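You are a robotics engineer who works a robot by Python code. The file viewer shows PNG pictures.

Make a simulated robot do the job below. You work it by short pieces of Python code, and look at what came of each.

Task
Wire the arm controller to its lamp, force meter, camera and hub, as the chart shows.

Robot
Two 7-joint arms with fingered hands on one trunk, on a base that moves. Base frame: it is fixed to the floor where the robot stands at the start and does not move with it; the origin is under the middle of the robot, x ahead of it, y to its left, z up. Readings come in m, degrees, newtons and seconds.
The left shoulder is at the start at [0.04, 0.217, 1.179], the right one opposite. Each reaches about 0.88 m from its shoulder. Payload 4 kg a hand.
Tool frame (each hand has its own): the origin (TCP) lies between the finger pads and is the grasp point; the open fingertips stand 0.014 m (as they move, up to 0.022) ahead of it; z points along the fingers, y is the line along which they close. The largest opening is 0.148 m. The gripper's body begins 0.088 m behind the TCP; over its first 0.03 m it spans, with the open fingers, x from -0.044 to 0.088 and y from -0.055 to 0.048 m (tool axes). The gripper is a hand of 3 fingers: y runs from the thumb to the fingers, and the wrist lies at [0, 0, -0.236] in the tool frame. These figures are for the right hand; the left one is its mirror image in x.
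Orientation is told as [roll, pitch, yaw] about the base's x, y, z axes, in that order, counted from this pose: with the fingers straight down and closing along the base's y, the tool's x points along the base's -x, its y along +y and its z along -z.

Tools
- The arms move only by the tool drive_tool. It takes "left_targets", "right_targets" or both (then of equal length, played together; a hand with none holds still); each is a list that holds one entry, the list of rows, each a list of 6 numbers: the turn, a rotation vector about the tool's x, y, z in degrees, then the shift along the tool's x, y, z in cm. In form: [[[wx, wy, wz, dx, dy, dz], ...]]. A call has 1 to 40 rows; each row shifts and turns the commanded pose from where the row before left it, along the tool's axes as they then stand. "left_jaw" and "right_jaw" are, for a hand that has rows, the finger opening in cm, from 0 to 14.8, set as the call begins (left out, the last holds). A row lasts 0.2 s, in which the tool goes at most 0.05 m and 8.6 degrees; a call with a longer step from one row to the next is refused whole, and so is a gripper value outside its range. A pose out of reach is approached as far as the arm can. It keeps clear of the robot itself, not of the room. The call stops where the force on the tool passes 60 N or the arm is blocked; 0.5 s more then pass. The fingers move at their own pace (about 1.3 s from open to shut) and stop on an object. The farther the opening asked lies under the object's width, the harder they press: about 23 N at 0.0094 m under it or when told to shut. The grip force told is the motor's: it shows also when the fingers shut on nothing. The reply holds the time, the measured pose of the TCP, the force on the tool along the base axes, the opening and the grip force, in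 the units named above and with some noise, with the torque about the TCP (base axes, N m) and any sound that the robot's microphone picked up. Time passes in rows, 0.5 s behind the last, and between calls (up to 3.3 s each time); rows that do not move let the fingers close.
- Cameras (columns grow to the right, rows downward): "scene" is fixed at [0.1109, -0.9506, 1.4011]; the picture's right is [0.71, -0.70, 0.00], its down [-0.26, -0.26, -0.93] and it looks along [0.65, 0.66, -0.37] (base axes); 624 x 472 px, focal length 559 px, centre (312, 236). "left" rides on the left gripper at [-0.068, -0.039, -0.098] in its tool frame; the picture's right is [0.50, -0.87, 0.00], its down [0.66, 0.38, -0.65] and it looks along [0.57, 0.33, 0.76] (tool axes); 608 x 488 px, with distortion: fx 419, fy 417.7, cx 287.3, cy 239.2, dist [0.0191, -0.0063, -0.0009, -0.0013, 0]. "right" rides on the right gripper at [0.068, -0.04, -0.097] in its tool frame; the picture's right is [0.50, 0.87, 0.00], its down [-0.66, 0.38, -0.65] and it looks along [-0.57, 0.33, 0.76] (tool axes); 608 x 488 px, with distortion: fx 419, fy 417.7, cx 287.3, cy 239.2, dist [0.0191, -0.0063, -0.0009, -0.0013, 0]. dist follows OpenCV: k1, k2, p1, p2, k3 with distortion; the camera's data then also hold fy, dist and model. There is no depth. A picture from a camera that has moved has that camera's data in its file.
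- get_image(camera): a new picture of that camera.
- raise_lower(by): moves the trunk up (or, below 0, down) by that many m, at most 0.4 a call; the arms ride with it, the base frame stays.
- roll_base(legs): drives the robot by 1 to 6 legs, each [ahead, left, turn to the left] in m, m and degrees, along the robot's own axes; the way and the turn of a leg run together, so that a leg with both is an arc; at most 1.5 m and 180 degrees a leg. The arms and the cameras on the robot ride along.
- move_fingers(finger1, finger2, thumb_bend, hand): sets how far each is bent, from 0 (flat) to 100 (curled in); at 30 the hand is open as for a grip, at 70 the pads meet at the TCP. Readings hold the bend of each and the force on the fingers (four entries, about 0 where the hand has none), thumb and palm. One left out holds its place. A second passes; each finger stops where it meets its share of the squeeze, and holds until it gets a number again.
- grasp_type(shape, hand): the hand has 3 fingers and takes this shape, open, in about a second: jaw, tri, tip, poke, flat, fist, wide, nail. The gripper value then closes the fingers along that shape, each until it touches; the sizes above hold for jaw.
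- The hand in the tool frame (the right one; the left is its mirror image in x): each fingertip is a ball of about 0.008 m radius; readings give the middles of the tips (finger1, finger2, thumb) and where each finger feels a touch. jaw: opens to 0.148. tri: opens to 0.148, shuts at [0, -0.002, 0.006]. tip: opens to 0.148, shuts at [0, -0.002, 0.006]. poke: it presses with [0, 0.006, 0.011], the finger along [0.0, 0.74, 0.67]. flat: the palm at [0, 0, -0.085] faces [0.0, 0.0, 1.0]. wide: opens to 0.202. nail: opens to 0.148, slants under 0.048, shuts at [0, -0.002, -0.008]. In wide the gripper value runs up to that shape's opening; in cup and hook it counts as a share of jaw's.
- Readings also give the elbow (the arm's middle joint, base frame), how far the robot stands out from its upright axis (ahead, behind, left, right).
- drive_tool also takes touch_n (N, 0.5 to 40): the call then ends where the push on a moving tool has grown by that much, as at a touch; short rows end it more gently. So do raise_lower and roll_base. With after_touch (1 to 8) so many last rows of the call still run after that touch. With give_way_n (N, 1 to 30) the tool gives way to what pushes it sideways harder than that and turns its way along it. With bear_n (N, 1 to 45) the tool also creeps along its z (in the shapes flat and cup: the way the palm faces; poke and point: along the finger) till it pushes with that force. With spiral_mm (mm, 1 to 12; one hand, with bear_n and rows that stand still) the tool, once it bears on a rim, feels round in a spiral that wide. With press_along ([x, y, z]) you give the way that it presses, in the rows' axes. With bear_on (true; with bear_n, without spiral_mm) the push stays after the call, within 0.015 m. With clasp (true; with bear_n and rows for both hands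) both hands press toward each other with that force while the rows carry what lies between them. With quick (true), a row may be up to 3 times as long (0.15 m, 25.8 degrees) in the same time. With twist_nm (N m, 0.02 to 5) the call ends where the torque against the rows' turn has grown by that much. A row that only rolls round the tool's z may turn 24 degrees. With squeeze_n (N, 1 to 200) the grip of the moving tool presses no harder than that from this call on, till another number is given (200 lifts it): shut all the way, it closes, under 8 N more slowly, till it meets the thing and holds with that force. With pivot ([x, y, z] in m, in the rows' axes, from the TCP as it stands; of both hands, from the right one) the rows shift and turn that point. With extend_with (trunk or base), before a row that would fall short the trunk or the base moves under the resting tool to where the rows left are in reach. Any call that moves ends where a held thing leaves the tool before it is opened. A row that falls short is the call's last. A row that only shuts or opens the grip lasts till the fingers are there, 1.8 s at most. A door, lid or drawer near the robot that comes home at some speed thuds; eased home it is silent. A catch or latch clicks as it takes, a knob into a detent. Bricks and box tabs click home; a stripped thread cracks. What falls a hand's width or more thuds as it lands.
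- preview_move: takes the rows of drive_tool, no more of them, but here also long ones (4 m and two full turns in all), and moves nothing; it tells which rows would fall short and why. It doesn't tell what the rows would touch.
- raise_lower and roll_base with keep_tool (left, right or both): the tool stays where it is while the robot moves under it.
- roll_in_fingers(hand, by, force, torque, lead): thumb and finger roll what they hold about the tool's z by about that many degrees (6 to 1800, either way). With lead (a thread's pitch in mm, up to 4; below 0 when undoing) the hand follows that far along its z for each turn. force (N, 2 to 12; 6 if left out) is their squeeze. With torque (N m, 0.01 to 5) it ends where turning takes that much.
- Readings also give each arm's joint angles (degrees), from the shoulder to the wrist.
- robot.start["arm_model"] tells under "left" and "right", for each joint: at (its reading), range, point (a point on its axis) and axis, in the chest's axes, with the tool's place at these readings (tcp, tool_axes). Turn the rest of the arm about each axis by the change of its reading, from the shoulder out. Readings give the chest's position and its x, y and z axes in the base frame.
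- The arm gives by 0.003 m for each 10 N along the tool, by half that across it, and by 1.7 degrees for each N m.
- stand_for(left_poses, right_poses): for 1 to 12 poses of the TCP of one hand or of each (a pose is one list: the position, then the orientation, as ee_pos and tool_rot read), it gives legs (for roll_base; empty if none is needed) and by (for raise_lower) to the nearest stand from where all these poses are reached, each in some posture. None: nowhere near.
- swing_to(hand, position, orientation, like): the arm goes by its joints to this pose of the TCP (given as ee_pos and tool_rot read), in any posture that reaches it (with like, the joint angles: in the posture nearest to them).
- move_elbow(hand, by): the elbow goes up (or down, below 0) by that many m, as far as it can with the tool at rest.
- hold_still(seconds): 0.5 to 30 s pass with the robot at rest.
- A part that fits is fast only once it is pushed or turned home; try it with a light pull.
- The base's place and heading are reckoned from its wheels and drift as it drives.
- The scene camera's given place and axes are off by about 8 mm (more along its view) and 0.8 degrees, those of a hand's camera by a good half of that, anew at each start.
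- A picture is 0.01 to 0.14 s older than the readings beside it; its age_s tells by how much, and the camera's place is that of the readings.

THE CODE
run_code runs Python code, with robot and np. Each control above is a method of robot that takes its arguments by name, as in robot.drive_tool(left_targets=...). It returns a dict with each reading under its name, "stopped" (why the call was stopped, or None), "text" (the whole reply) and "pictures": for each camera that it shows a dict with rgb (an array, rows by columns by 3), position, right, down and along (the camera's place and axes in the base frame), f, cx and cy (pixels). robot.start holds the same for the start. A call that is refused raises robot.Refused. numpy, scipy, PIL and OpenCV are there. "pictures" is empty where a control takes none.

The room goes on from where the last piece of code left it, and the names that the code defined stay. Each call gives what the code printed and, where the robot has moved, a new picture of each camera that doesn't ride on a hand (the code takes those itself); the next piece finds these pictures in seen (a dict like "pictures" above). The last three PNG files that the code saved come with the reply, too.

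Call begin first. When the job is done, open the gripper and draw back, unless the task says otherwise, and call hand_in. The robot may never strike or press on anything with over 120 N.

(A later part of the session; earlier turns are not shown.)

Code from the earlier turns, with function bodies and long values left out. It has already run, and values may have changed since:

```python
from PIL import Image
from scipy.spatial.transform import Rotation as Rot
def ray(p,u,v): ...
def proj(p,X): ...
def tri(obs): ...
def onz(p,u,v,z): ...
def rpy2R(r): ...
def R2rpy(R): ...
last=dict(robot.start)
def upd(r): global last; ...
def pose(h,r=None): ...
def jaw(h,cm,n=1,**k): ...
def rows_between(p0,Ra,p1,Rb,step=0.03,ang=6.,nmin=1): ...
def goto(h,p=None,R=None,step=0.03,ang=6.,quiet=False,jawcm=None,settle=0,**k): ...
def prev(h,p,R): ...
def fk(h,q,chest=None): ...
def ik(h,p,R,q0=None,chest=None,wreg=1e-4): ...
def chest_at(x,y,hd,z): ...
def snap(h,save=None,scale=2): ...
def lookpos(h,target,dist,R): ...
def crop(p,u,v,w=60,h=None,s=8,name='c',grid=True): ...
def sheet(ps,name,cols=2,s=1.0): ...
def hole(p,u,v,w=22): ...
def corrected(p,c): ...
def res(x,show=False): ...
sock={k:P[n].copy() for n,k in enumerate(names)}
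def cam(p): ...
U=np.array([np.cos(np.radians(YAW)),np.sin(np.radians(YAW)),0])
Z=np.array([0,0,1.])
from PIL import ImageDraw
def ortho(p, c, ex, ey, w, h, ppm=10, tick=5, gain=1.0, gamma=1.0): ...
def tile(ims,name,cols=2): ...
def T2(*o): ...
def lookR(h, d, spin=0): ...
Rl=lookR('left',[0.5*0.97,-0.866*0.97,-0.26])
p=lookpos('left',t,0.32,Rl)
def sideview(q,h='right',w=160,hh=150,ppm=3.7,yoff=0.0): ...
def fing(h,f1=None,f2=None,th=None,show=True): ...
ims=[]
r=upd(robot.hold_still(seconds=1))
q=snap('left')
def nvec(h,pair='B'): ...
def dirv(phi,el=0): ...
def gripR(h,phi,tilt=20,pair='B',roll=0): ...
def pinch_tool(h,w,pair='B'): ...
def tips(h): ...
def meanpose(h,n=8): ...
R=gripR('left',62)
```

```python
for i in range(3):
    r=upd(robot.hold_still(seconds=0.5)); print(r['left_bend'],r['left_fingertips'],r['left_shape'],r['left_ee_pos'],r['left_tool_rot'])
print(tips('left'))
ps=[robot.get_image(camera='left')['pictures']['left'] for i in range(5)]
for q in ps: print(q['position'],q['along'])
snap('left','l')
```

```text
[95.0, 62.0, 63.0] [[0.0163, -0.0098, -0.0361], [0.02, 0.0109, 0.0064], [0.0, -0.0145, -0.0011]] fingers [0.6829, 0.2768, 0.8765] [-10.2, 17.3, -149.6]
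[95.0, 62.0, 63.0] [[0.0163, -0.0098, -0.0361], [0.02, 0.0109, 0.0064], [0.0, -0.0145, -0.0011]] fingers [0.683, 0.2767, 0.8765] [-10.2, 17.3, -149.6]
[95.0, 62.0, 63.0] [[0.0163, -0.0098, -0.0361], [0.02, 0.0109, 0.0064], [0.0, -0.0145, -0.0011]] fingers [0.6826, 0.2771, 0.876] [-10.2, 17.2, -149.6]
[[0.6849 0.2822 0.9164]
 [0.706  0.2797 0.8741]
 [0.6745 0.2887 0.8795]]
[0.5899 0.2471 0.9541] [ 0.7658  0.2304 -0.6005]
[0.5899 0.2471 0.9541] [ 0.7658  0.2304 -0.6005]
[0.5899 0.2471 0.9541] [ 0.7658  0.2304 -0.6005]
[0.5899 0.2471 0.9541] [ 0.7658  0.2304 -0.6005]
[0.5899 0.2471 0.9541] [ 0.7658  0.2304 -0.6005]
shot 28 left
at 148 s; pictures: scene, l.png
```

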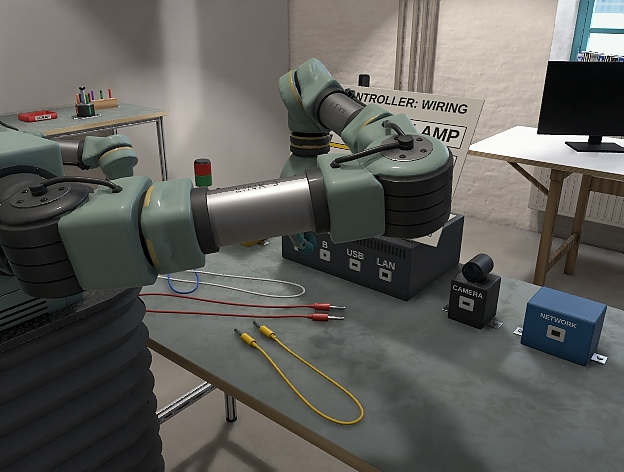

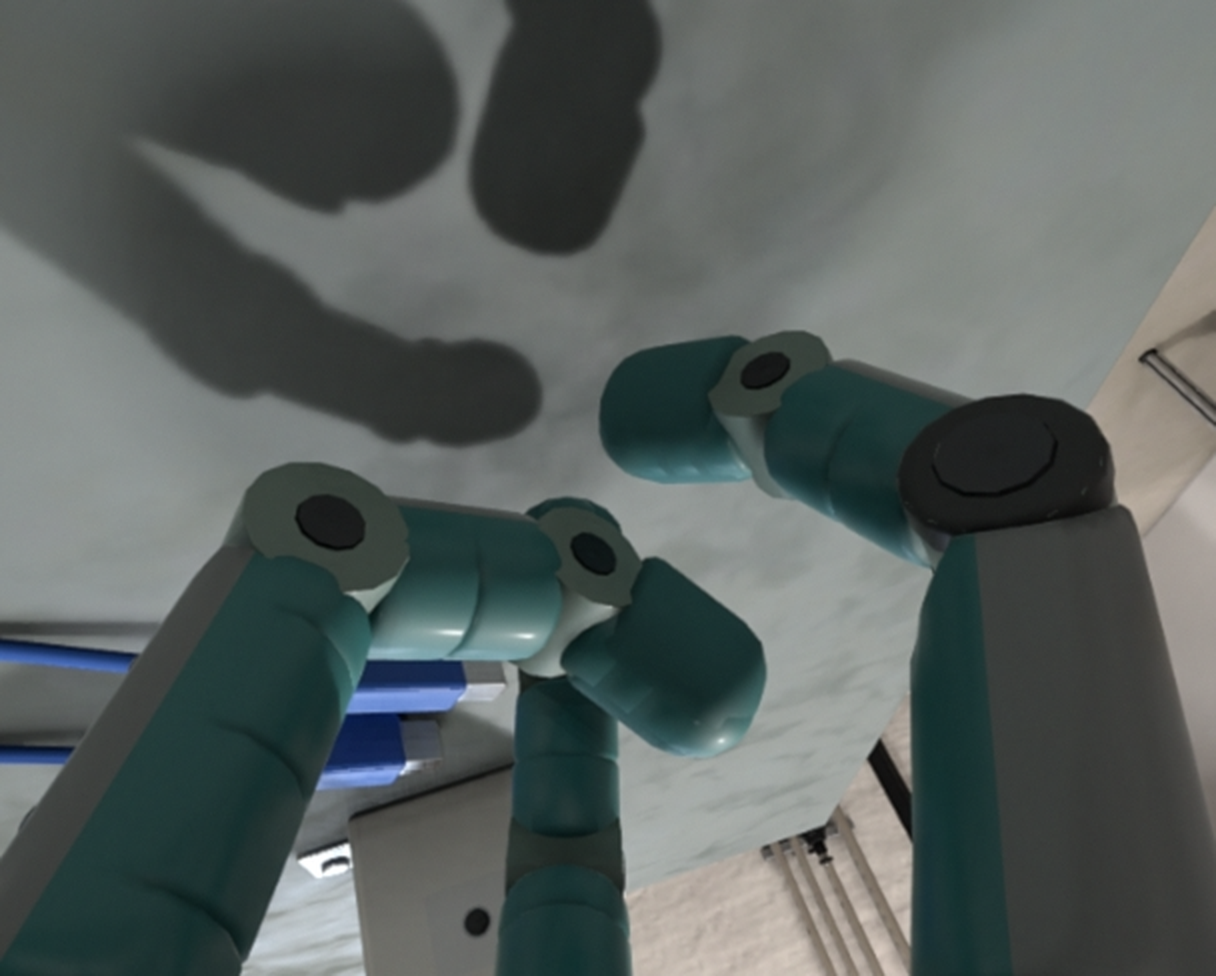

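```python
def fshow(h,tag=''):
    print(tag,last['time'],last[h+'_bend'],(np.array(last[h+'_fingertips'])*1000).round(1).tolist(),last[h+'_finger forces'])
fing('left',None,55,55)
for i in range(2):
    upd(robot.hold_still(seconds=0.7)); fshow('left','hold')
fing('left',None,62,62)
for i in range(3):
    upd(robot.hold_still(seconds=0.7)); fshow('left','hold')
for dz in [0.02,-0.02]:
    goto('left',pose('left')[0]+[0,0,dz],R,step=0.01);fshow('left','move')
```

```text
left bend [95.0, 55.0, 56.0] tips [[16.3, -9.8, -36.1], [30.8, 18.1, 6.5], [0.0, -26.4, -0.4]] ff [0.1, 0.0, 0.0, 0.0, 0.1, 0.0] grip 0.1 F [0.2, 0.2, 0.0] 
hold 149.3 [95.0, 55.0, 56.0] [[16.3, -9.8, -36.1], [30.8, 18.1, 6.5], [0.1, -25.4, -2.5]] [0.0, 0.1, 0.0, 0.0, 0.0, 0.0]
hold 150.0 [95.0, 55.0, 56.0] [[16.3, -9.8, -36.1], [30.8, 18.1, 6.5], [0.1, -25.4, -2.5]] [0.0, 0.0, 0.0, 0.0, 0.0, 0.1]
left bend [95.0, 62.0, 63.0] tips [[16.3, -9.8, -36.1], [20.2, 12.1, 6.4], [0.0, -14.1, -2.1]] ff [0.0, 0.1, 0.0, 0.1, 0.1, 0.0] grip 0.0 F [0.9, -0.5, -0.3] 
hold 152.1 [95.0, 62.0, 63.0] [[16.3, -9.8, -36.1], [20.2, 12.1, 6.4], [0.0, -14.1, -2.1]] [0.0, 0.0, 0.1, 0.0, 0.1, 0.1]
hold 152.8 [95.0, 62.0, 63.0] [[16.3, -9.8, -36.1], [20.2, 12.1, 6.4], [0.0, -14.1, -2.1]] [0.1, 0.0, 0.0, 0.0, 0.0, 0.1]
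hold 153.5 [95.0, 62.0, 63.0] [[16.3, -9.8, -36.1], [20.2, 12.1, 6.4], [0.0, -14.1, -2.1]] [0.0, 0.0, 0.1, 0.0, 0.0, 0.0]
left at [0.6825 0.2769 0.8972] [-10.1, 17.3, -149.6] err mm [-0.1 -0.3  1.2] deg 0.24 F [-0.1, 0.5, -0.1] stop None
move 154.6 [95.0, 62.0, 63.0] [[16.3, -9.8, -36.1], [20.2, 12.1, 6.4], [0.0, -14.1, -2.1]] [0.1, 0.1, 0.0, 0.0, 0.0, 0.0]
left at [0.6838 0.2767 0.8765] [-10.2, 17.2, -149.6] err mm [ 1.3 -0.2 -0.7] deg 0.13 F [-0.4, 0.5, 0.0] stop None
move 155.6 [95.0, 62.0, 63.0] [[16.3, -9.8, -36.1], [20.2, 12.1, 6.4], [0.0, -14.1, -2.1]] [0.0, 0.1, 0.0, 0.1, 0.1, 0.1]
at 156 s; pictures: scene
```

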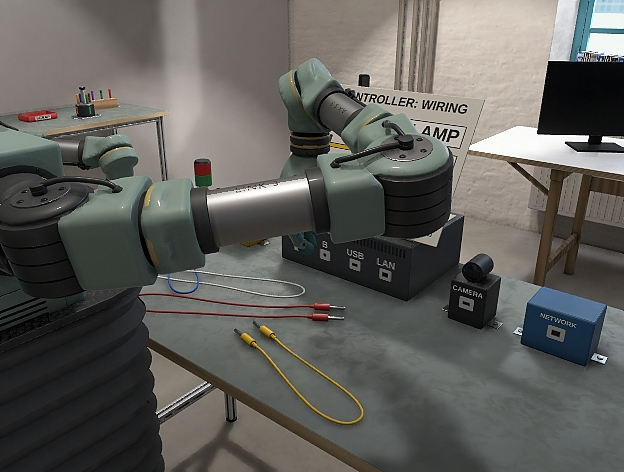

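```python
def ikfam(h,p,R,n=24,seed=0,chest=None):
    rng=np.random.default_rng(seed); out=[]
    s=1
    for q5,q6 in [(-140,100),(-60,100),(40,-100),(120,-100),(140,100),(-20,-100),(-140,-100),(60,100)]:
        for q7 in (-120,0,120):
            q,e=ik(h,p,R,q0=[85,40,-85,90,q5,q6,q7],chest=chest,wreg=3e-4)
            if e<0.02 and not any(np.abs(q-o).max()<25 for o in out): out.append(q)
    return out
for h,ks in (('right',['NET','CAM','LAN','USB','B','A']),('left',['LAMP','FORCE','A','B','USB'])):
    R=gripR(h,6,20,'A')
    for k in ks:
        p=sock[k]-0.018*U-R@pinch_tool(h,0.016,'A')
        print(h,k)
        for q in ikfam(h,p,R): print('   ',np.round(q),fk(h,q)[2][3].round(2))
```

```text
right NET
    [  77.   46.  -66.   30. -126.   84.  137.] [ 0.58 -0.59  1.13]
    [  88.   47. -105.   30.  -90.   72.  141.] [ 0.59 -0.59  1.16]
    [ 73.  44. -48.  30.  91. -89.   7.] [ 0.59 -0.58  1.12]
    [ 82.  47. -83.  30. 115. -79.   4.] [ 0.58 -0.59  1.14]
    [  96.   43. -138.   31.  157.  -64.   -7.] [ 0.59 -0.58  1.18]
    [ 68.  33.  10.  30. 161. 103. 115.] [ 0.6  -0.54  1.09]
    [ 69.  38. -16.  30.  67. -98.   5.] [ 0.59 -0.57  1.1 ]
right CAM
    [  68.   47.  -59.   70. -144.   95.  169.] [ 0.57 -0.6   1.09]
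    [ 73.  49. -70.  70.  96. -88.  45.] [ 0.57 -0.6   1.11]
    [ 109.   41. -144.   70.  127.  -46.   30.] [ 0.59 -0.57  1.25]
    [ 52.  27.  -5.  70. 161. 127. 131.] [ 0.58 -0.51  1.  ]
    [  58.   40.  -35.   70.   85. -109.   46.] [ 0.57 -0.57  1.05]
right LAN
    [  83.   35.  -89.   79. -134.   85. -158.] [ 0.62 -0.53  1.14]
    [ 101.   31. -123.   79. -108.   61. -146.] [ 0.63 -0.51  1.22]
    [ 73.  34. -71.  79.  91. -98.  72.] [ 0.62 -0.52  1.1 ]
    [ 110.   23. -144.   79.  117.  -44.   60.] [ 0.63 -0.47  1.27]
    [ 54.  18. -25.  79. 161. 131. 153.] [ 0.6  -0.44  0.99]
    [  58.   24.  -38.   79.   81. -122.   71.] [ 0.6  -0.48  1.02]
right USB
    [  84.   27.  -90.   78. -137.   88. -152.] [ 0.64 -0.48  1.14]
    [ 101.   22. -123.   78. -108.   62. -138.] [ 0.64 -0.45  1.23]
    [ 77.  26. -77.  78.  91. -98.  80.] [ 0.64 -0.47  1.11]
    [ 110.   14. -144.   78.  118.  -44.   67.] [ 0.64 -0.41  1.28]
    [ 56.  12. -32.  78. 161. 130. 162.] [ 0.61 -0.4   1.  ]
    [  51.  -10.    4.   78.   41. -138.   50.] [ 0.58 -0.28  0.97]
    [ 51.   0. -11.  78. 133. 139. 139.] [ 0.59 -0.34  0.97]
right B
    [  84.   17.  -91.   73. -138.   90. -147.] [ 0.65 -0.41  1.14]
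    [ 100.   12. -123.   73. -107.   64. -134.] [ 0.65 -0.39  1.23]
    [  76.   16.  -75.   73.   89. -102.   86.] [ 0.65 -0.41  1.1 ]
    [ 109.    4. -144.   73.  123.  -45.   71.] [ 0.64 -0.34  1.28]
    [ 59.   4. -37.  73. 160. 128. 169.] [ 0.61 -0.35  1.01]
    [ 109.    4. -144.   73.  -81.   45. -132.] [ 0.64 -0.34  1.28]
    [  52.  -19.    4.   73.   29. -131.   50.] [ 0.56 -0.23  0.99]
    [ 53.  -8. -15.  73. 131. 135. 147.] [ 0.59 -0.29  0.98]
right A
    [  84.    6.  -91.   64. -139.   91. -145.] [ 0.65 -0.34  1.14]
    [  96.    3. -114.   64. -113.   72. -135.] [ 0.65 -0.33  1.2 ]
    [  74.    4.  -71.   64.   85. -106.   88.] [ 0.64 -0.34  1.09]
    [ 59.  -8. -33.  64. 150. 126. 169.] [ 0.6  -0.28  1.02]
    [ 107.   -6. -144.   64.  -75.   49. -133.] [ 0.63 -0.28  1.26]
    [  55.  -18.  -13.   64.   39. -128.   66.] [ 0.58 -0.23  1.  ]
    [ 107.   -6. -143.   64.  130.  -50.   73.] [ 0.63 -0.28  1.26]
left LAMP
    [  87.   46.  -96.   75. -122.   76. -169.] [0.49 0.32 1.16]
    [  62.   40.  -48.   75. -159.  106.  169.] [0.49 0.3  1.06]
    [ 110.   36. -144.   75.  -82.   45. -162.] [0.52 0.28 1.26]
    [ 74.  45. -73.  75.  95. -90.  55.] [0.49 0.32 1.11]
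    [ 110.   36. -144.   75.  121.  -45.   41.] [0.52 0.28 1.26]
    [ 52.  24. -12.  75. 161. 129. 138.] [0.51 0.22 0.99]
    [  58.   36.  -36.   75.   84. -113.   55.] [0.49 0.28 1.03]
left FORCE
    [  84.   32.  -90.   80. -136.   87. -154.] [0.55 0.26 1.14]
    [ 102.   27. -123.   80. -108.   61. -141.] [0.56 0.23 1.23]
    [ 77.  32. -77.  80.  92. -96.  77.] [0.54 0.25 1.11]
    [ 111.   20. -144.   80.  115.  -44.   65.] [0.57 0.19 1.28]
    [ 54.  16. -29.  80. 161. 131. 157.] [0.54 0.17 0.99]
    [  51.  -11.   13.   80.   36. -139.   42.] [0.54 0.02 0.97]
    [ 50.   4. -10.  80. 134. 141. 134.] [0.54 0.11 0.97]
left A
    [  84.    5.  -91.   63. -139.   91. -146.] [0.6  0.09 1.14]
    [  96.    2. -115.   63. -112.   72. -136.] [0.61 0.08 1.2 ]
    [  74.    3.  -70.   63.   84. -106.   88.] [0.6  0.08 1.09]
    [ 59.  -9. -33.  63. 150. 126. 169.] [0.57 0.02 1.02]
    [ 107.   -7. -144.   63.  -74.   49. -134.] [0.6  0.03 1.26]
    [  56.  -17.  -15.   63.   41. -127.   67.] [ 0.56 -0.03  1.01]
    [ 106.   -6. -141.   63.  128.  -52.   74.] [0.6  0.04 1.26]
left B
    [  84.   -8.  -90.   48. -139.   90. -148.] [0.6  0.01 1.14]
    [  94.  -10. -117.   48. -106.   73. -139.] [ 0.6  -0.    1.19]
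    [ 103.  -18. -144.   48.  -70.   57. -140.] [ 0.59 -0.04  1.23]
    [  73.  -11.  -61.   48.   74. -106.   83.] [ 0.59 -0.    1.09]
    [ 86.  -8. -96.  48.  99. -86.  85.] [0.61 0.01 1.15]
    [  99.  -14. -131.   48.  127.  -64.   76.] [ 0.6  -0.02  1.21]
left USB
at 156 s; pictures: none, as the robot has not moved
```

```python
goto('left',[0.62,0.30,1.06],[0,0,180])
upd(robot.grasp_type(shape='jaw',hand='left'))
fing('left',50,50,95);fing('left',62,62)
fing('right',62,62,95)
goto('right',[0.66,-0.50,1.10],[0,0,30])
for h in ('right','left'):
    q0=np.array(last[h+'_joint angles']); P,R=pose(h)
    Rt=gripR(h,6,10,'A')
    q1,e=ik(h,P,Rt,q0=[q0[0],q0[1],q0[2],q0[3],100,-115,60],wreg=3e-4)
    print(h,q0,q1.round(),e)
    for t in np.linspace(0,1,9):
        a,b,c=fk(h,q0+(q1-q0)*t); print('  ',a.round(2),c[5].round(2),c[3].round(2))
```

```text
left at [0.6197 0.298  1.0592] [0.1, -0.1, -179.9] err mm [-0.3 -2.  -0.8] deg 0.17 F [0.1, -0.5, -0.2] stop None
left bend [46.0, 45.0, 77.0] tips [[-45.4, 25.7, 7.8], [46.0, 27.7, 8.3], [-0.2, 10.6, -9.7]] ff [0.0, 0.0, 0.0, 0.0, 0.0, 0.0] grip 0.0 F [-0.2, -0.1, -0.5] 
left bend [62.0, 62.0, 98.0] tips [[-19.6, 11.3, 6.5], [19.4, 11.9, 5.7], [0.1, 25.6, -34.5]] ff [0.1, 0.0, 0.0, 0.0, 0.1, 0.0] grip 0.0 F [-0.5, 0.4, 0.1] 
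right bend [62.0, 62.0, 96.0] tips [[20.7, 11.9, 6.4], [-20.9, 10.8, 6.2], [0.0, 25.4, -31.0]] ff [0.0, 0.1, 0.0, 0.0, 0.1, 0.1] grip 0.1 F [-0.4, -0.1, -0.4] 
right at [ 0.6596 -0.5001  1.1016] [0.4, 0.1, 29.9] err mm [-0.4 -0.1  1.6] deg 0.42 F [-0.4, -0.2, -0.8] stop None
right [ 115.3   68.5  -90.7  111.3 -124.1  137.2   59.9] [ 127.   72. -102.  119.  145. -121.   88.] 0.00022572914160301824
   [ 0.66 -0.5   1.1 ] [ 0.66 -0.5   1.34] [ 0.47 -0.69  1.25]
   [ 0.65 -0.4   1.12] [ 0.65 -0.5   1.34] [ 0.47 -0.69  1.25]
   [ 0.65 -0.31  1.21] [ 0.65 -0.5   1.34] [ 0.46 -0.69  1.25]
   [ 0.68 -0.27  1.32] [ 0.64 -0.5   1.34] [ 0.46 -0.7   1.25]
   [ 0.75 -0.31  1.4 ] [ 0.64 -0.5   1.34] [ 0.46 -0.7   1.25]
   [ 0.83 -0.38  1.37] [ 0.63 -0.5   1.34] [ 0.45 -0.7   1.25]
   [ 0.84 -0.43  1.26] [ 0.63 -0.5   1.34] [ 0.45 -0.7   1.25]
   [ 0.77 -0.47  1.15] [ 0.62 -0.5   1.33] [ 0.44 -0.7   1.25]
   [ 0.66 -0.5   1.1 ] [ 0.62 -0.5   1.33] [ 0.44 -0.7   1.25]
left [ 105.3   68.   -87.7  100.6 -130.   132.9   68.9] [ 110.   73.  -93.  109.  135. -118.   75.] 0.00014589945076768436
   [0.61 0.3  1.06] [0.61 0.3  1.3 ] [0.36 0.39 1.22]
   [0.65 0.2  1.09] [0.61 0.3  1.3 ] [0.36 0.4  1.22]
   [0.69 0.12 1.17] [0.61 0.3  1.3 ] [0.36 0.4  1.22]
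   [0.73 0.1  1.28] [0.6 0.3 1.3] [0.35 0.4  1.22]
   [0.78 0.16 1.35] [0.6  0.29 1.3 ] [0.35 0.4  1.22]
   [0.82 0.25 1.32] [0.59 0.29 1.3 ] [0.34 0.4  1.22]
   [0.81 0.31 1.22] [0.59 0.29 1.29] [0.34 0.4  1.22]
   [0.73 0.31 1.11] [0.58 0.29 1.29] [0.34 0.4  1.22]
   [0.62 0.3  1.06] [0.58 0.29 1.29] [0.33 0.4  1.22]
at 164 s; pictures: scene
```

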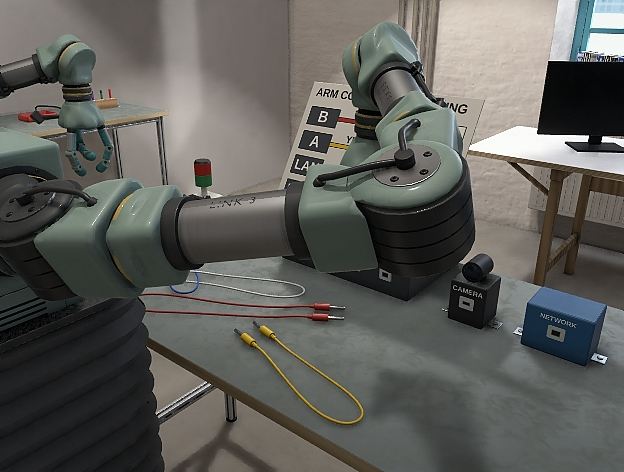

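```python
for h in ('right','left'):
    q0=np.array(last[h+'_joint angles']); P,R=pose(h)
    Rt=gripR(h,6,10,'A')
    q1,e=ik(h,P+[0.02,0,0],Rt,q0=[q0[0]-8,q0[1],q0[2],q0[3],100,-115,60],wreg=3e-4)
    for t in [0.3,0.6,0.8,1.0]:
        q=q0+(q1-q0)*t; a_,b_,c_=fk(h,q)
        try:
            r=upd(robot.swing_to(hand=h,position=a_.tolist(),orientation=R2rpy(b_).tolist(),like=q.tolist()))
            print(h,t,r[h+'_joint angles'],r[h+'_ee_pos'],r['stopped'])
        except robot.Refused as e_:
            print('refused',h,t,e_); break
print(last['right_fingertips'],last['left_fingertips'])
```

```text
right 0.3 [120.7, 69.6, -96.5, 113.2, -42.4, 59.0, 67.3] [0.6616, -0.2825, 1.254] None
right 0.6 [122.8, 70.0, -98.6, 113.9, 35.8, -17.4, 77.1] [0.8309, -0.3652, 1.3842] None
right 0.8 [119.0, 70.9, -94.1, 115.2, 90.4, -71.1, 81.2] [0.8376, -0.454, 1.2111] None
right 1.0 [124.7, 71.0, -100.7, 115.9, 143.6, -120.7, 86.3] [0.6798, -0.4992, 1.1012] None
left 0.3 [108.5, 69.0, -90.5, 102.2, -50.3, 57.2, 71.7] [0.712, 0.1004, 1.2139] None
left 0.6 [115.1, 69.7, -99.6, 103.8, 20.8, -17.1, 81.7] [0.8307, 0.2417, 1.3322] None
left 0.8 [106.8, 70.4, -88.9, 104.9, 81.6, -69.2, 73.3] [0.7999, 0.3226, 1.1675] None
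left 1.0 [110.5, 70.6, -93.3, 105.1, 134.3, -117.3, 73.5] [0.6411, 0.2985, 1.0607] None
[[0.0207, 0.0119, 0.0064], [-0.0198, 0.012, 0.0061], [0.0, 0.025, -0.0302]] [[-0.0196, 0.0113, 0.0065], [0.0194, 0.0119, 0.0057], [0.0, 0.0269, -0.0303]]
at 184 s; pictures: scene
```

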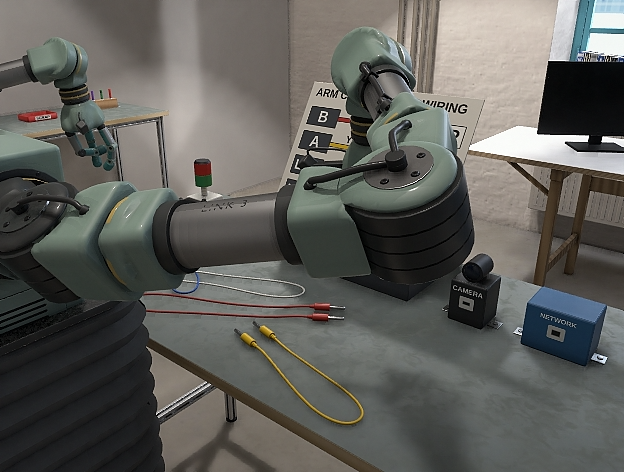

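```python
def GR(h,phi,tilt=20,roll=0): return gripR(h,phi,tilt,'A',roll)
def PT(w): return np.array([0,(w/2+0.008)/0.866*0.5,0.006])
def fine(h,p,R,n=3,tol=0.0005,**k):
    for i in range(n):
        r=goto(h,p,R,quiet=True,settle=1,**k)
        P,Rm=pose(h)
        if r['stopped'] or (np.linalg.norm(P-p)<tol*1.5 and np.degrees(Rot.from_matrix(Rm.T@R).magnitude())<0.4): break
    print(h,'fine',P,'err',((P-p)*1000).round(1),round(np.degrees(Rot.from_matrix(Rm.T@R).magnitude()),2),'F',r[h+'_ft_force'],'q',np.round(r[h+'_joint angles']),r['stopped'] or '')
    return r
R=GR('left',62)
goto('left',[0.67,0.29,0.95],R)
fine('left',np.array([0.69,0.29,0.872])-R@PT(0.024),R)
print(tips('left'))
r=goto('left',pose('left')[0]-[0,0,0.02],R,step=0.001,touch_n=3)
print(r['text']);print(tips('left'))
```

```text
left at [0.6692 0.2906 0.9511] [20.0, 0.1, -27.7] err mm [-0.8  0.6  1.1] deg 0.32 F [-0.4, -0.8, 0.3] stop None
left fine [0.6838 0.278  0.8734] err [-0.1 -0.6 -0.3] 0.2 F [-0.4, 0.1, -0.7] q [  90.   58. -106.  107.   95.  -97.  140.] 
[[0.7071 0.2802 0.8712]
 [0.6728 0.2987 0.8721]
 [0.6897 0.2899 0.9095]]
left at [0.6843 0.2789 0.861 ] [20.0, 0.0, -27.8] err mm [0.5 0.9 7.6] deg 0.2 F [0.0, 1.0, 0.2] stop stopped in row 15 (left hand): the force on the tool changed by as much as was asked; the commanded pose now lies on the row's line, as far along as the tool got
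time: 190.9
left_ee_pos: [0.6843, 0.2789, 0.861]
left_tool_rot: [20.0, 0.0, -27.8]
left_ft_force: [0.0, 1.0, 0.2]
left_wrist_torque: [0.06, 0.02, 0.0]
left_opening: 0.0274
left_grasp_force: 0.1
left_shape: fingers
left_bend: [62.0, 62.0, 96.0]
left_finger forces: [0.0, 0.5, 0.0, 0.1, 0.0, 0.0]
left_fingertips: [[-0.0189, 0.0107, 0.0053], [0.0195, 0.011, 0.0048], [0.0003, 0.0248, -0.0294]]
left_touch: [-, [0.0205, 0.0066, 0.0145], -]
left_joint angles: [88.6, 57.8, -106.0, 106.4, 93.4, -95.6, 139.0]
left_elbow: [0.4288, 0.3706, 1.1679]
right_ee_pos: [0.6802, -0.4995, 1.101]
right_tool_rot: [10.2, 0.0, -84.0]
right_ft_force: [0.6, 0.3, 0.7]
right_wrist_torque: [0.01, 0.0, 0.0]
right_opening: 0.0281
right_grasp_force: 0.1
right_shape: fingers
right_bend: [62.0, 62.0, 96.0]
right_finger forces: [0.0, 0.1, 0.1, 0.0, 0.1, 0.1]
right_fingertips: [[0.0207, 0.0119, 0.0064], [-0.0198, 0.012, 0.0061], [-0.0004, 0.0254, -0.0302]]
right_joint angles: [121.8, 71.4, -98.0, 116.4, 143.0, -121.2, 87.0]
right_elbow: [0.4531, -0.6993, 1.2542]
left joints allow a turn about the tool's z of: [310.0, -30.0]
trunk travel left (down, up): [-0.351, 0.155]
robot x, y, heading: [0.2278, -0.1684, 6.2]
stands out: [0.56, 0.276, 0.584, 0.623]
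chest position: [0.231, -0.1667, 1.1796]
chest axes: [[0.9941, 0.1083, -0.0038], [-0.1083, 0.9941, 0.0001], [0.0038, 0.0003, 1.0]]
stopped in row 15 (left hand): the force on the tool changed by as much as was asked; the commanded pose now lies on the row's line, as far along as the tool got
[[0.7066 0.2806 0.8597]
 [0.6726 0.2986 0.8603]
 [0.6902 0.2908 0.8971]]
at 191 s; pictures: scene
```

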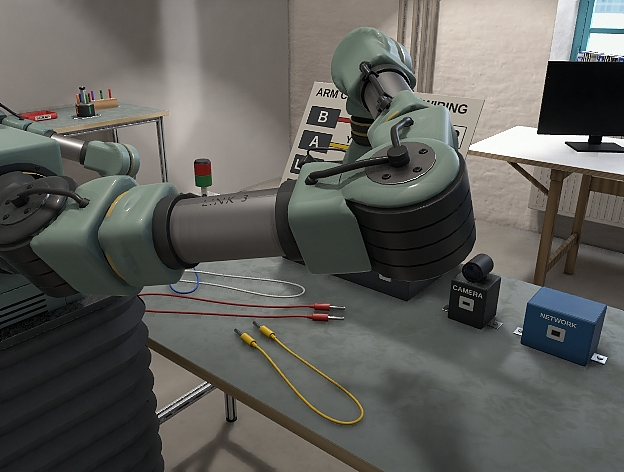

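```python
ZT=0.8505
def plug_lines(kind,sh,d,w):
    # sh: centre of the shoulder, d: nose direction, w: direction of the wide side
    d=np.array(d,float);w=np.array(w,float);w=w-d*(d@w);w/=np.linalg.norm(w);t=np.cross(d,w);L=[]
    def box(a,b,W,T):
        c=[[sh+d*s+w*i*W/2+t*j*T/2 for i,j in((1,1),(1,-1),(-1,-1),(-1,1))] for s in(a,b)]
        for n in range(4): L.extend([(c[0][n],c[0][(n+1)%4]),(c[1][n],c[1][(n+1)%4]),(c[0][n],c[1][n])])
    def cyl(a,b,r):
        c=[[sh+d*s+r*(w*np.cos(q)+t*np.sin(q)) for q in np.arange(16)*np.pi/8] for s in(a,b)]
        for n in range(16): L.extend([(c[0][n],c[0][(n+1)%16]),(c[1][n],c[1][(n+1)%16])])
        L.append((sh+d*a,sh+d*b))
    D=DIM[kind]
    if kind in('blue','white'): box(-D['L'],0,D['W'],D['T']);box(0,D['n'],D['nW'],D['nT'])
    else: cyl(-D['L'],0,D['W']/2);cyl(0,D['n'],D['nW']/2)
    L.append((sh-d*D['L'],sh-d*(D['L']+0.012)))
    return L
DIM={'blue':dict(L=0.029,W=0.016,T=0.010,n=0.013,nW=0.012,nT=0.008),'white':dict(L=0.029,W=0.016,T=0.010,n=0.009,nW=0.012,nT=0.0045),'ban':dict(L=0.029,W=0.014,n=0.028,nW=0.006)}
def overlay(p,lines,c,w=50,s=6,pts=(),gamma=0.75,h=None):
    q=cam(p);u,v=proj(q,c);h=h or w;u0=int(round(u-w));v0=int(round(v-h))
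    a=(255*(q['rgb']/255.)**gamma).astype('u1')
    im=Image.fromarray(a).crop((u0,v0,u0+2*w,v0+2*h)).resize((2*w*s,2*h*s),Image.BICUBIC);d=ImageDraw.Draw(im)
    f=lambda X:tuple((proj(q,X)-[u0,v0]+.5)*s)
    for A,B in lines: d.line([f(A),f(B)],fill=(255,255,0),width=1)
    for X in pts:
        x_,y_=f(X);d.ellipse([x_-3,y_-3,x_+3,y_+3],outline=(255,0,255))
    d.text((2,2),f"shot {q.get('id')} o=({u0},{v0}) s={s}",fill=(0,255,0))
    return im
b2=dict(sh=np.array([0.7767,0.2584,0.858]),d=dirv(62.3))
R=GR('left',62.3)
goto('left',pose('left')[0]+[0,0,0.045],R)
pp=b2['sh']-0.018*b2['d']; pp[2]=0.895
fine('left',pp-R@PT(0.010),R)
q=snap('left','l')
L=plug_lines('blue',b2['sh'],b2['d'],Z)
tile([overlay(i,L,b2['sh']-0.008*b2['d'],w=50) for i in (6,7,8,q['id'])],'a')
```

```text
left at [0.6851 0.2773 0.906 ] [20.0, 0.0, -27.9] err mm [ 0.8 -1.6  0. ] deg 0.2 F [-0.2, 0.4, -0.4] stop None
left fine [0.7635 0.2359 0.8965] err [-0.6  1.5 -1.6] 0.1 F [-0.5, 0.3, -0.2] q [  92.   45. -104.   92.  101.  -99.  137.] 
shot 29 left
at 195 s; pictures: scene, l.png, a.png
```

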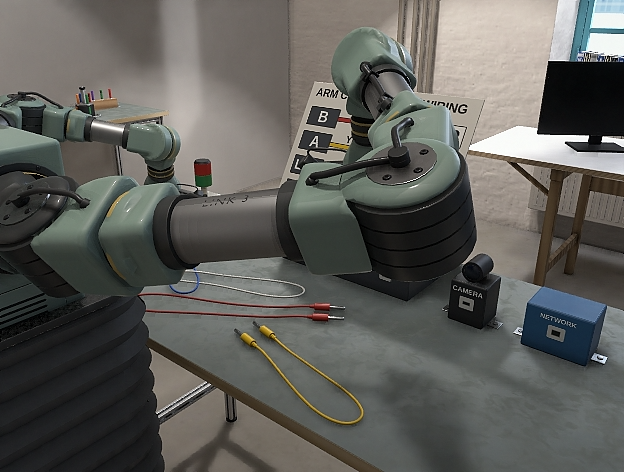

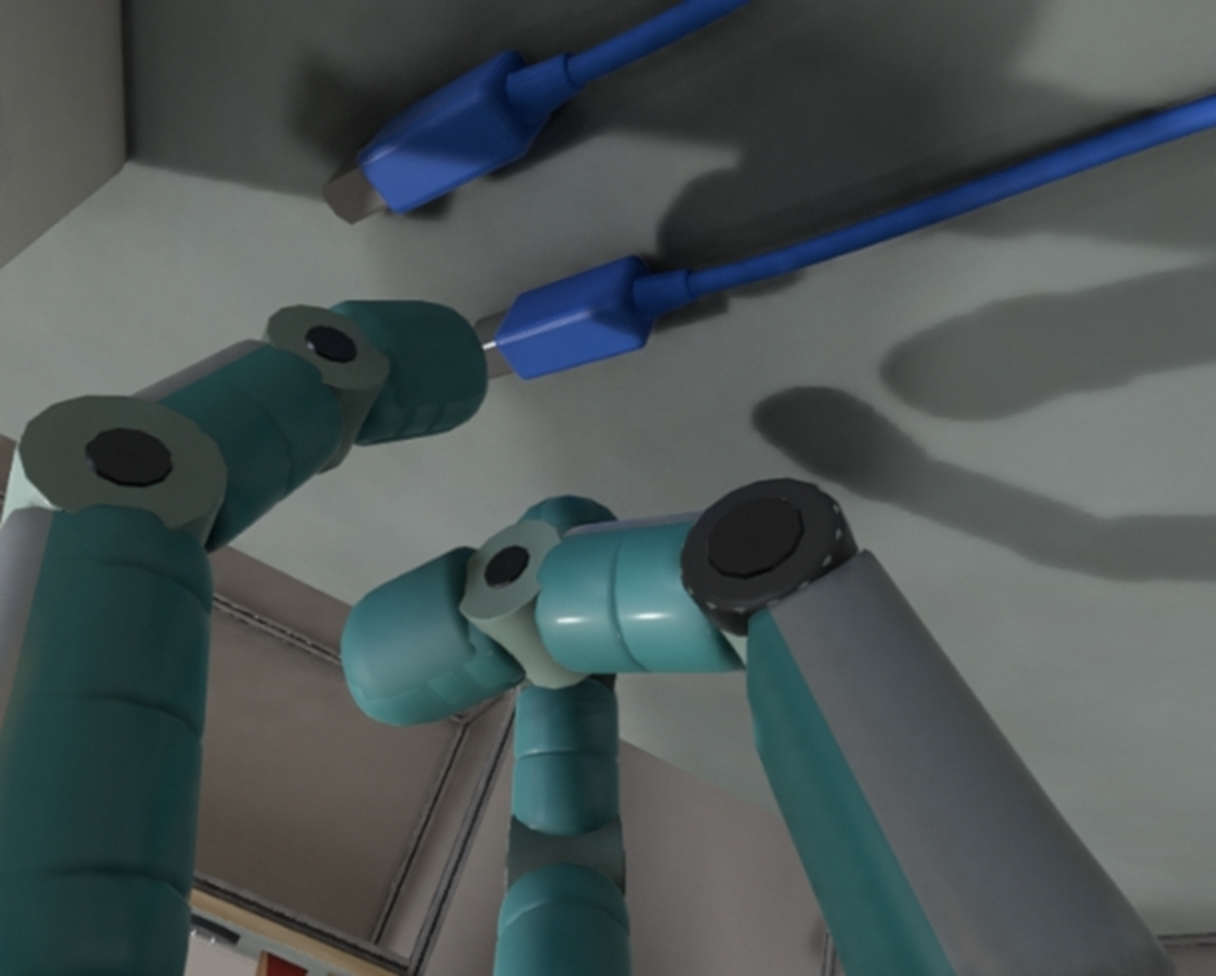

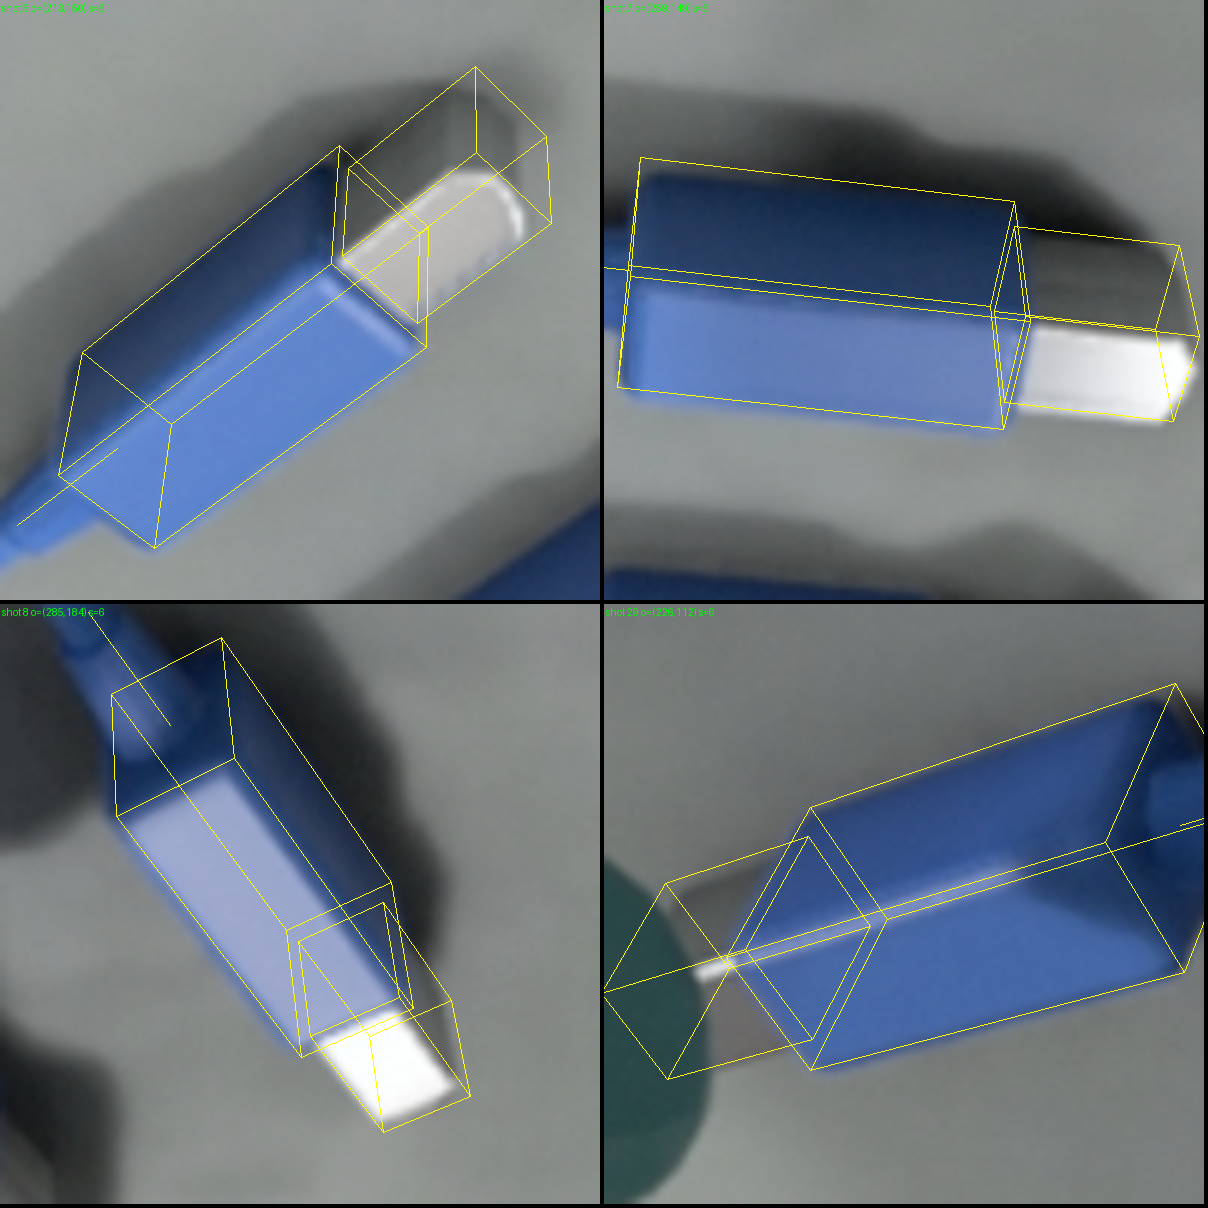

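```python
DIM['blue'].update(L=0.030,W=0.015,T=0.011,n=0.012)
def step(h,dw,n=1,settle=0,**k):
    P,R=pose(h); row=[0,0,0,*(R.T@np.array(dw,float)*100/n).tolist()]
    return upd(robot.drive_tool(**{h+'_targets':[[row]*n+[[0]*6]*settle]},**k))
ref=pose('left')[0]
def w(n=3):
    o=[pose('left')[0]-ref]
    for i in range(n): upd(robot.hold_still(seconds=0.5)); o.append(pose('left')[0]-ref)
    print((np.array(o)*1000).round(1).tolist())
w()
for d in [[0.002,0,0],[0,0.002,0],[0,0,0.002],[-0.002,-0.002,-0.002],[0,0,0]]:
    step('left',d); print(d,end=' '); w()
```

```text
[[0.0, 0.0, 0.0], [-0.2, 0.1, -0.2], [-0.2, 0.1, -0.2], [-0.1, 0.1, -0.2]]
[0.002, 0, 0] [[3.2, -0.4, 1.4], [3.2, -0.4, 1.5], [3.2, -0.3, 1.5], [3.1, -0.3, 1.4]]
[0, 0.002, 0] [[3.0, 2.6, 1.1], [2.7, 2.5, 0.8], [2.7, 2.5, 0.9], [2.8, 2.5, 0.9]]
[0, 0, 0.002] [[4.0, -0.4, 1.9], [4.0, -0.2, 1.9], [4.0, -0.2, 1.8], [4.0, -0.2, 1.8]]
[-0.002, -0.002, -0.002] [[0.3, -1.0, 0.8], [0.2, -1.2, 0.5], [0.3, -1.3, 0.5], [0.3, -1.3, 0.5]]
[0, 0, 0] [[0.3, -1.3, 0.5], [0.3, -1.3, 0.5], [0.3, -1.2, 0.5], [0.3, -1.2, 0.5]]
at 207 s; pictures: scene
```

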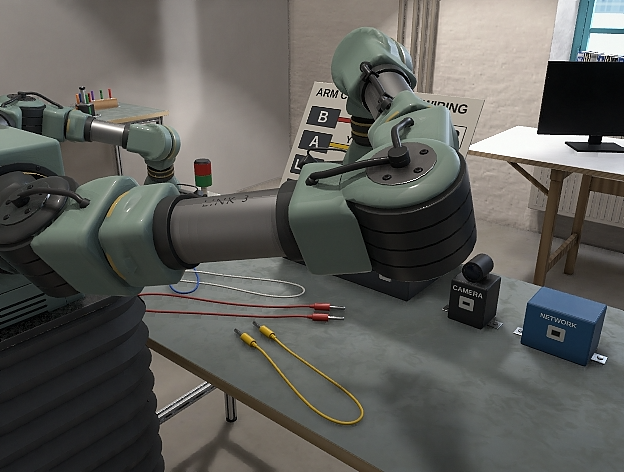

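```python
def fine(h,p,R,n=3,tol=0.0012,**k):
    for i in range(n):
        r=goto(h,p,R,quiet=True,settle=1,**k)
        P,Rm=pose(h)
        if r['stopped'] or (np.linalg.norm(P-p)<tol and np.degrees(Rot.from_matrix(Rm.T@R).magnitude())<0.6): break
    print(h,'fine',P,'err',((P-p)*1000).round(1),round(np.degrees(Rot.from_matrix(Rm.T@R).magnitude()),2),'F',r[h+'_ft_force'],'q',np.round(r[h+'_joint angles']),r['stopped'] or '')
    return r
pp[2]=0.866
fine('left',pp-R@PT(0.011),R,step=0.008,n=2)
pp[2]=0.8605
goto('left',pp-R@PT(0.011),R,step=0.002,touch_n=3)
print(tips('left'))
q1=snap('left')
r=fing('left',72,72); print(r.get('left_touch'))
r=upd(robot.hold_still(seconds=0.7)); fshow('left'); print(r.get('left_touch'),r['left_grasp_force'],r['left_mean force'])
q2=snap('left')
sheet([q1,q2],'l')
```

```text
left fine [0.763  0.2335 0.8685] err [-1.  -0.7 -0.5] 0.44 F [0.0, 0.6, -0.4] q [  88.   44. -104.   91.   98.  -96.  137.] 
left at [0.7656 0.2338 0.8637] [20.0, 0.3, -27.9] err mm [ 1.6 -0.4  0.2] deg 0.36 F [0.1, 0.3, -0.5] stop None
[[0.7897 0.2358 0.8625]
 [0.7541 0.2545 0.8613]
 [0.7722 0.2451 0.9005]]
shot 30 left
left bend [67.0, 67.0, 96.0] tips [[-11.1, 4.4, 6.1], [12.1, 4.8, 6.4], [-0.3, 25.7, -29.6]] ff [8.1, 7.7, 0.1, 0.0, 0.1, 0.0] grip 7.2 F [1.3, 0.7, 4.7] 
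[[-0.0059, 0.0043, 0.0076], [0.0073, 0.0041, 0.0081], None]
 211.8 [67.0, 67.0, 96.0] [[-11.1, 4.4, 6.1], [12.1, 4.8, 6.4], [-0.3, 25.7, -29.6]] [7.8, 7.5, 0.0, 0.1, 0.0, 0.0]
[[-0.0063, 0.0043, 0.0074], [0.0072, 0.0037, 0.008], None] 7.4 [0.97, 1.16, 3.33]
shot 31 left
at 212 s; pictures: scene, l.png
```

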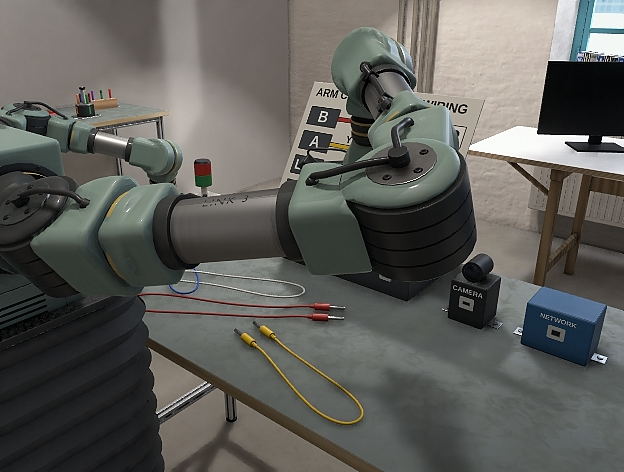

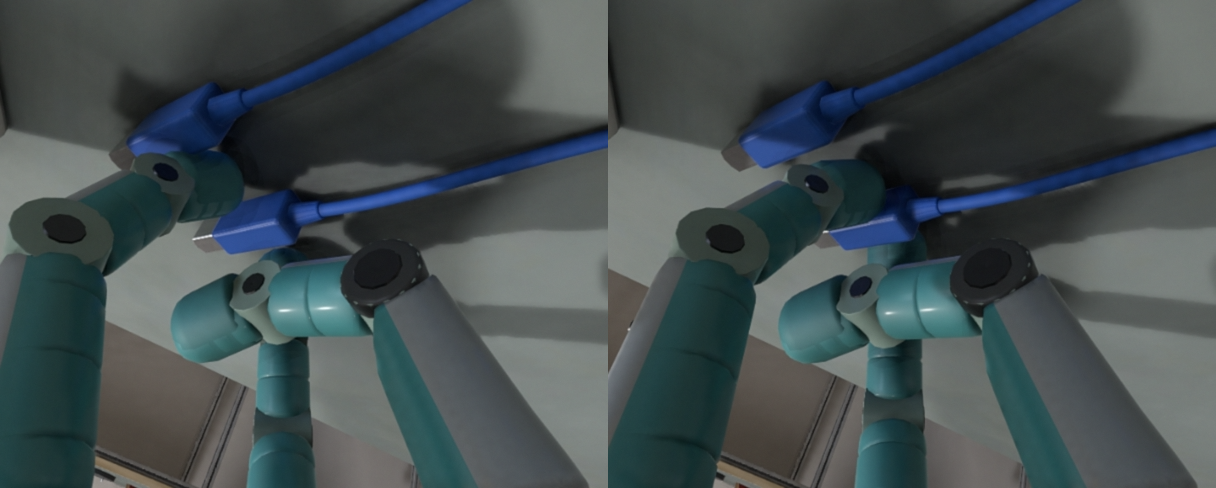

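```python
goto('left',pose('left')[0]+[0,0,0.04],R,step=0.006); fshow('left'); print(last.get('left_touch'))
q1=snap('left')
upd(robot.hold_still(seconds=3)); fshow('left'); print(last['left_mean force'])
q2=snap('left')
r=fing('left',80,80)
upd(robot.hold_still(seconds=1)); fshow('left')
q3=snap('left')
sheet([q1,q2,q3],'l')
```

```text
left at [0.7655 0.2343 0.9039] [19.9, -0.1, -27.3] err mm [ 0.5  0.1 -1.4] deg 0.42 F [-0.1, -0.7, -0.2] stop None
 213.7 [68.0, 67.0, 98.0] [[-11.0, 2.9, 7.7], [12.0, 2.3, 6.9], [-0.3, 25.7, -29.6]] [7.2, 7.1, 0.0, 0.1, 0.0, 0.0]
[[-0.0048, 0.0027, 0.0069], [0.0072, 0.0041, 0.0068], None]
shot 32 left
 216.7 [68.0, 67.0, 98.0] [[-11.0, 2.9, 7.7], [12.0, 2.3, 6.9], [-0.1, 25.0, -30.3]] [7.2, 7.3, 0.0, 0.1, 0.1, 0.1]
[0.12, 0.04, -0.12]
shot 33 left
left bend [69.0, 68.0, 98.0] tips [[-11.8, 0.2, 6.2], [12.0, 0.8, 6.3], [0.0, 25.0, -32.1]] ff [8.5, 8.5, 0.0, 0.0, 0.1, 0.0] grip 9.0 F [-0.3, -0.4, -0.9] 
 218.9 [69.0, 68.0, 98.0] [[-11.8, 0.2, 6.2], [12.0, 0.8, 6.3], [0.0, 25.0, -32.1]] [8.5, 8.4, 0.0, 0.0, 0.0, 0.2]
shot 34 left
at 219 s; pictures: scene, l.png
```

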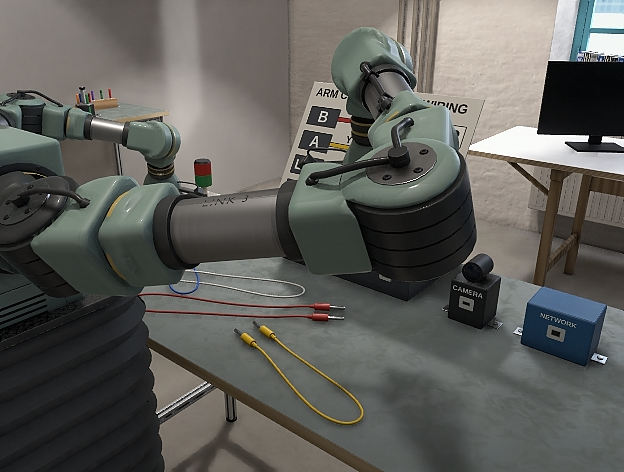

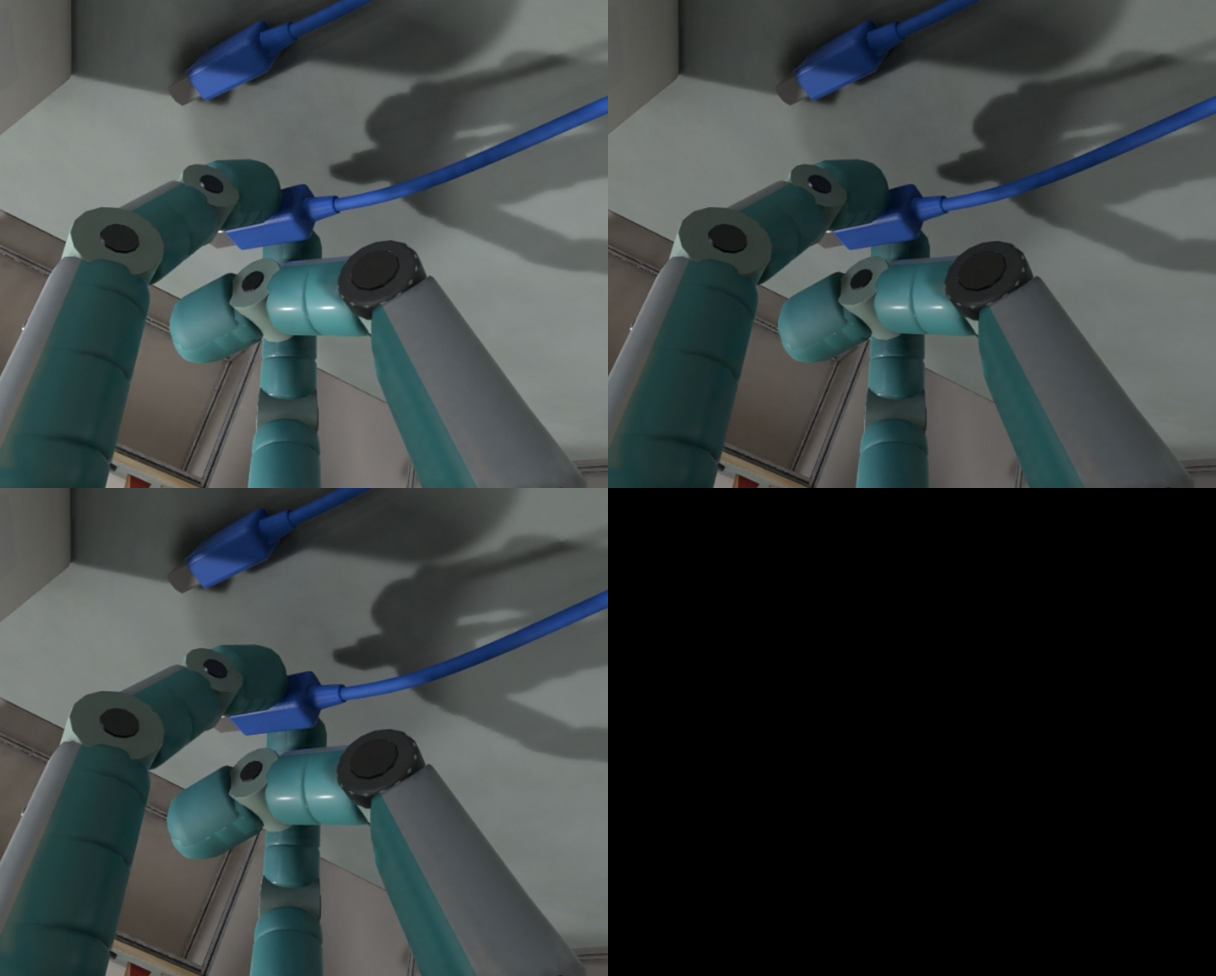

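```python
upd(robot.grasp_type(shape='jaw',hand='right'))
goto('right',[0.66,-0.36,1.06],[0,0,-10])
goto('right',[0.66,-0.22,1.0],[0,-15,60],settle=1)
qs=[snap('right')]
def mvp(h,pp,phi,tilt=20,roll=0,w=0.011,**k):
    R=GR(h,phi,tilt,roll); return goto(h,np.array(pp)-R@PT(w),R,**k)
mvp('left',[0.73,0.20,0.97],65,step=0.015)
mvp('left',[0.67,0.13,1.04],72,step=0.015)
qs.append(snap('right'))
mvp('left',[0.56,0.14,1.035],85,step=0.015); fshow('left'); print(last['left_joint angles'])
qs.append(snap('right'))
qs.append(snap('left'))
sheet(qs,'r')
```

```text
right at [ 0.6598 -0.3604  1.0605] [-0.1, -0.4, -9.7] err mm [-0.2 -0.4  0.5] deg 0.51 F [0.3, -0.1, 0.1] stop None
right at [ 0.6614 -0.2183  1.0002] [0.1, -15.1, 60.1] err mm [1.4 1.7 0.2] deg 0.19 F [-0.7, 0.1, 0.0] stop None
shot 35 right
left at [0.725  0.1917 0.9732] [19.6, 0.3, -25.4] err mm [-1.   0.2  0.2] deg 0.64 F [0.0, 0.1, -0.2] stop None
left at [0.6669 0.1211 1.0426] [20.3, -0.2, -17.8] err mm [-0.2  0.  -0.4] deg 0.41 F [-0.2, -0.7, 0.6] stop None
shot 36 right
left at [0.5655 0.1302 1.0395] [19.5, 0.2, -6.0] err mm [ 6.3 -0.5  1.5] deg 1.14 F [0.1, 0.5, -0.1] stop None
 233.0 [69.0, 68.0, 98.0] [[-11.8, 0.2, 6.2], [12.0, 0.8, 6.3], [-0.1, 25.8, -31.9]] [8.3, 8.3, 0.0, 0.0, 0.1, 0.0]
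[147.1, 27.6, -146.0, 132.9, 130.5, -75.6, 173.2]
shot 37 right
shot 38 left
at 233 s; pictures: scene, r.png
```

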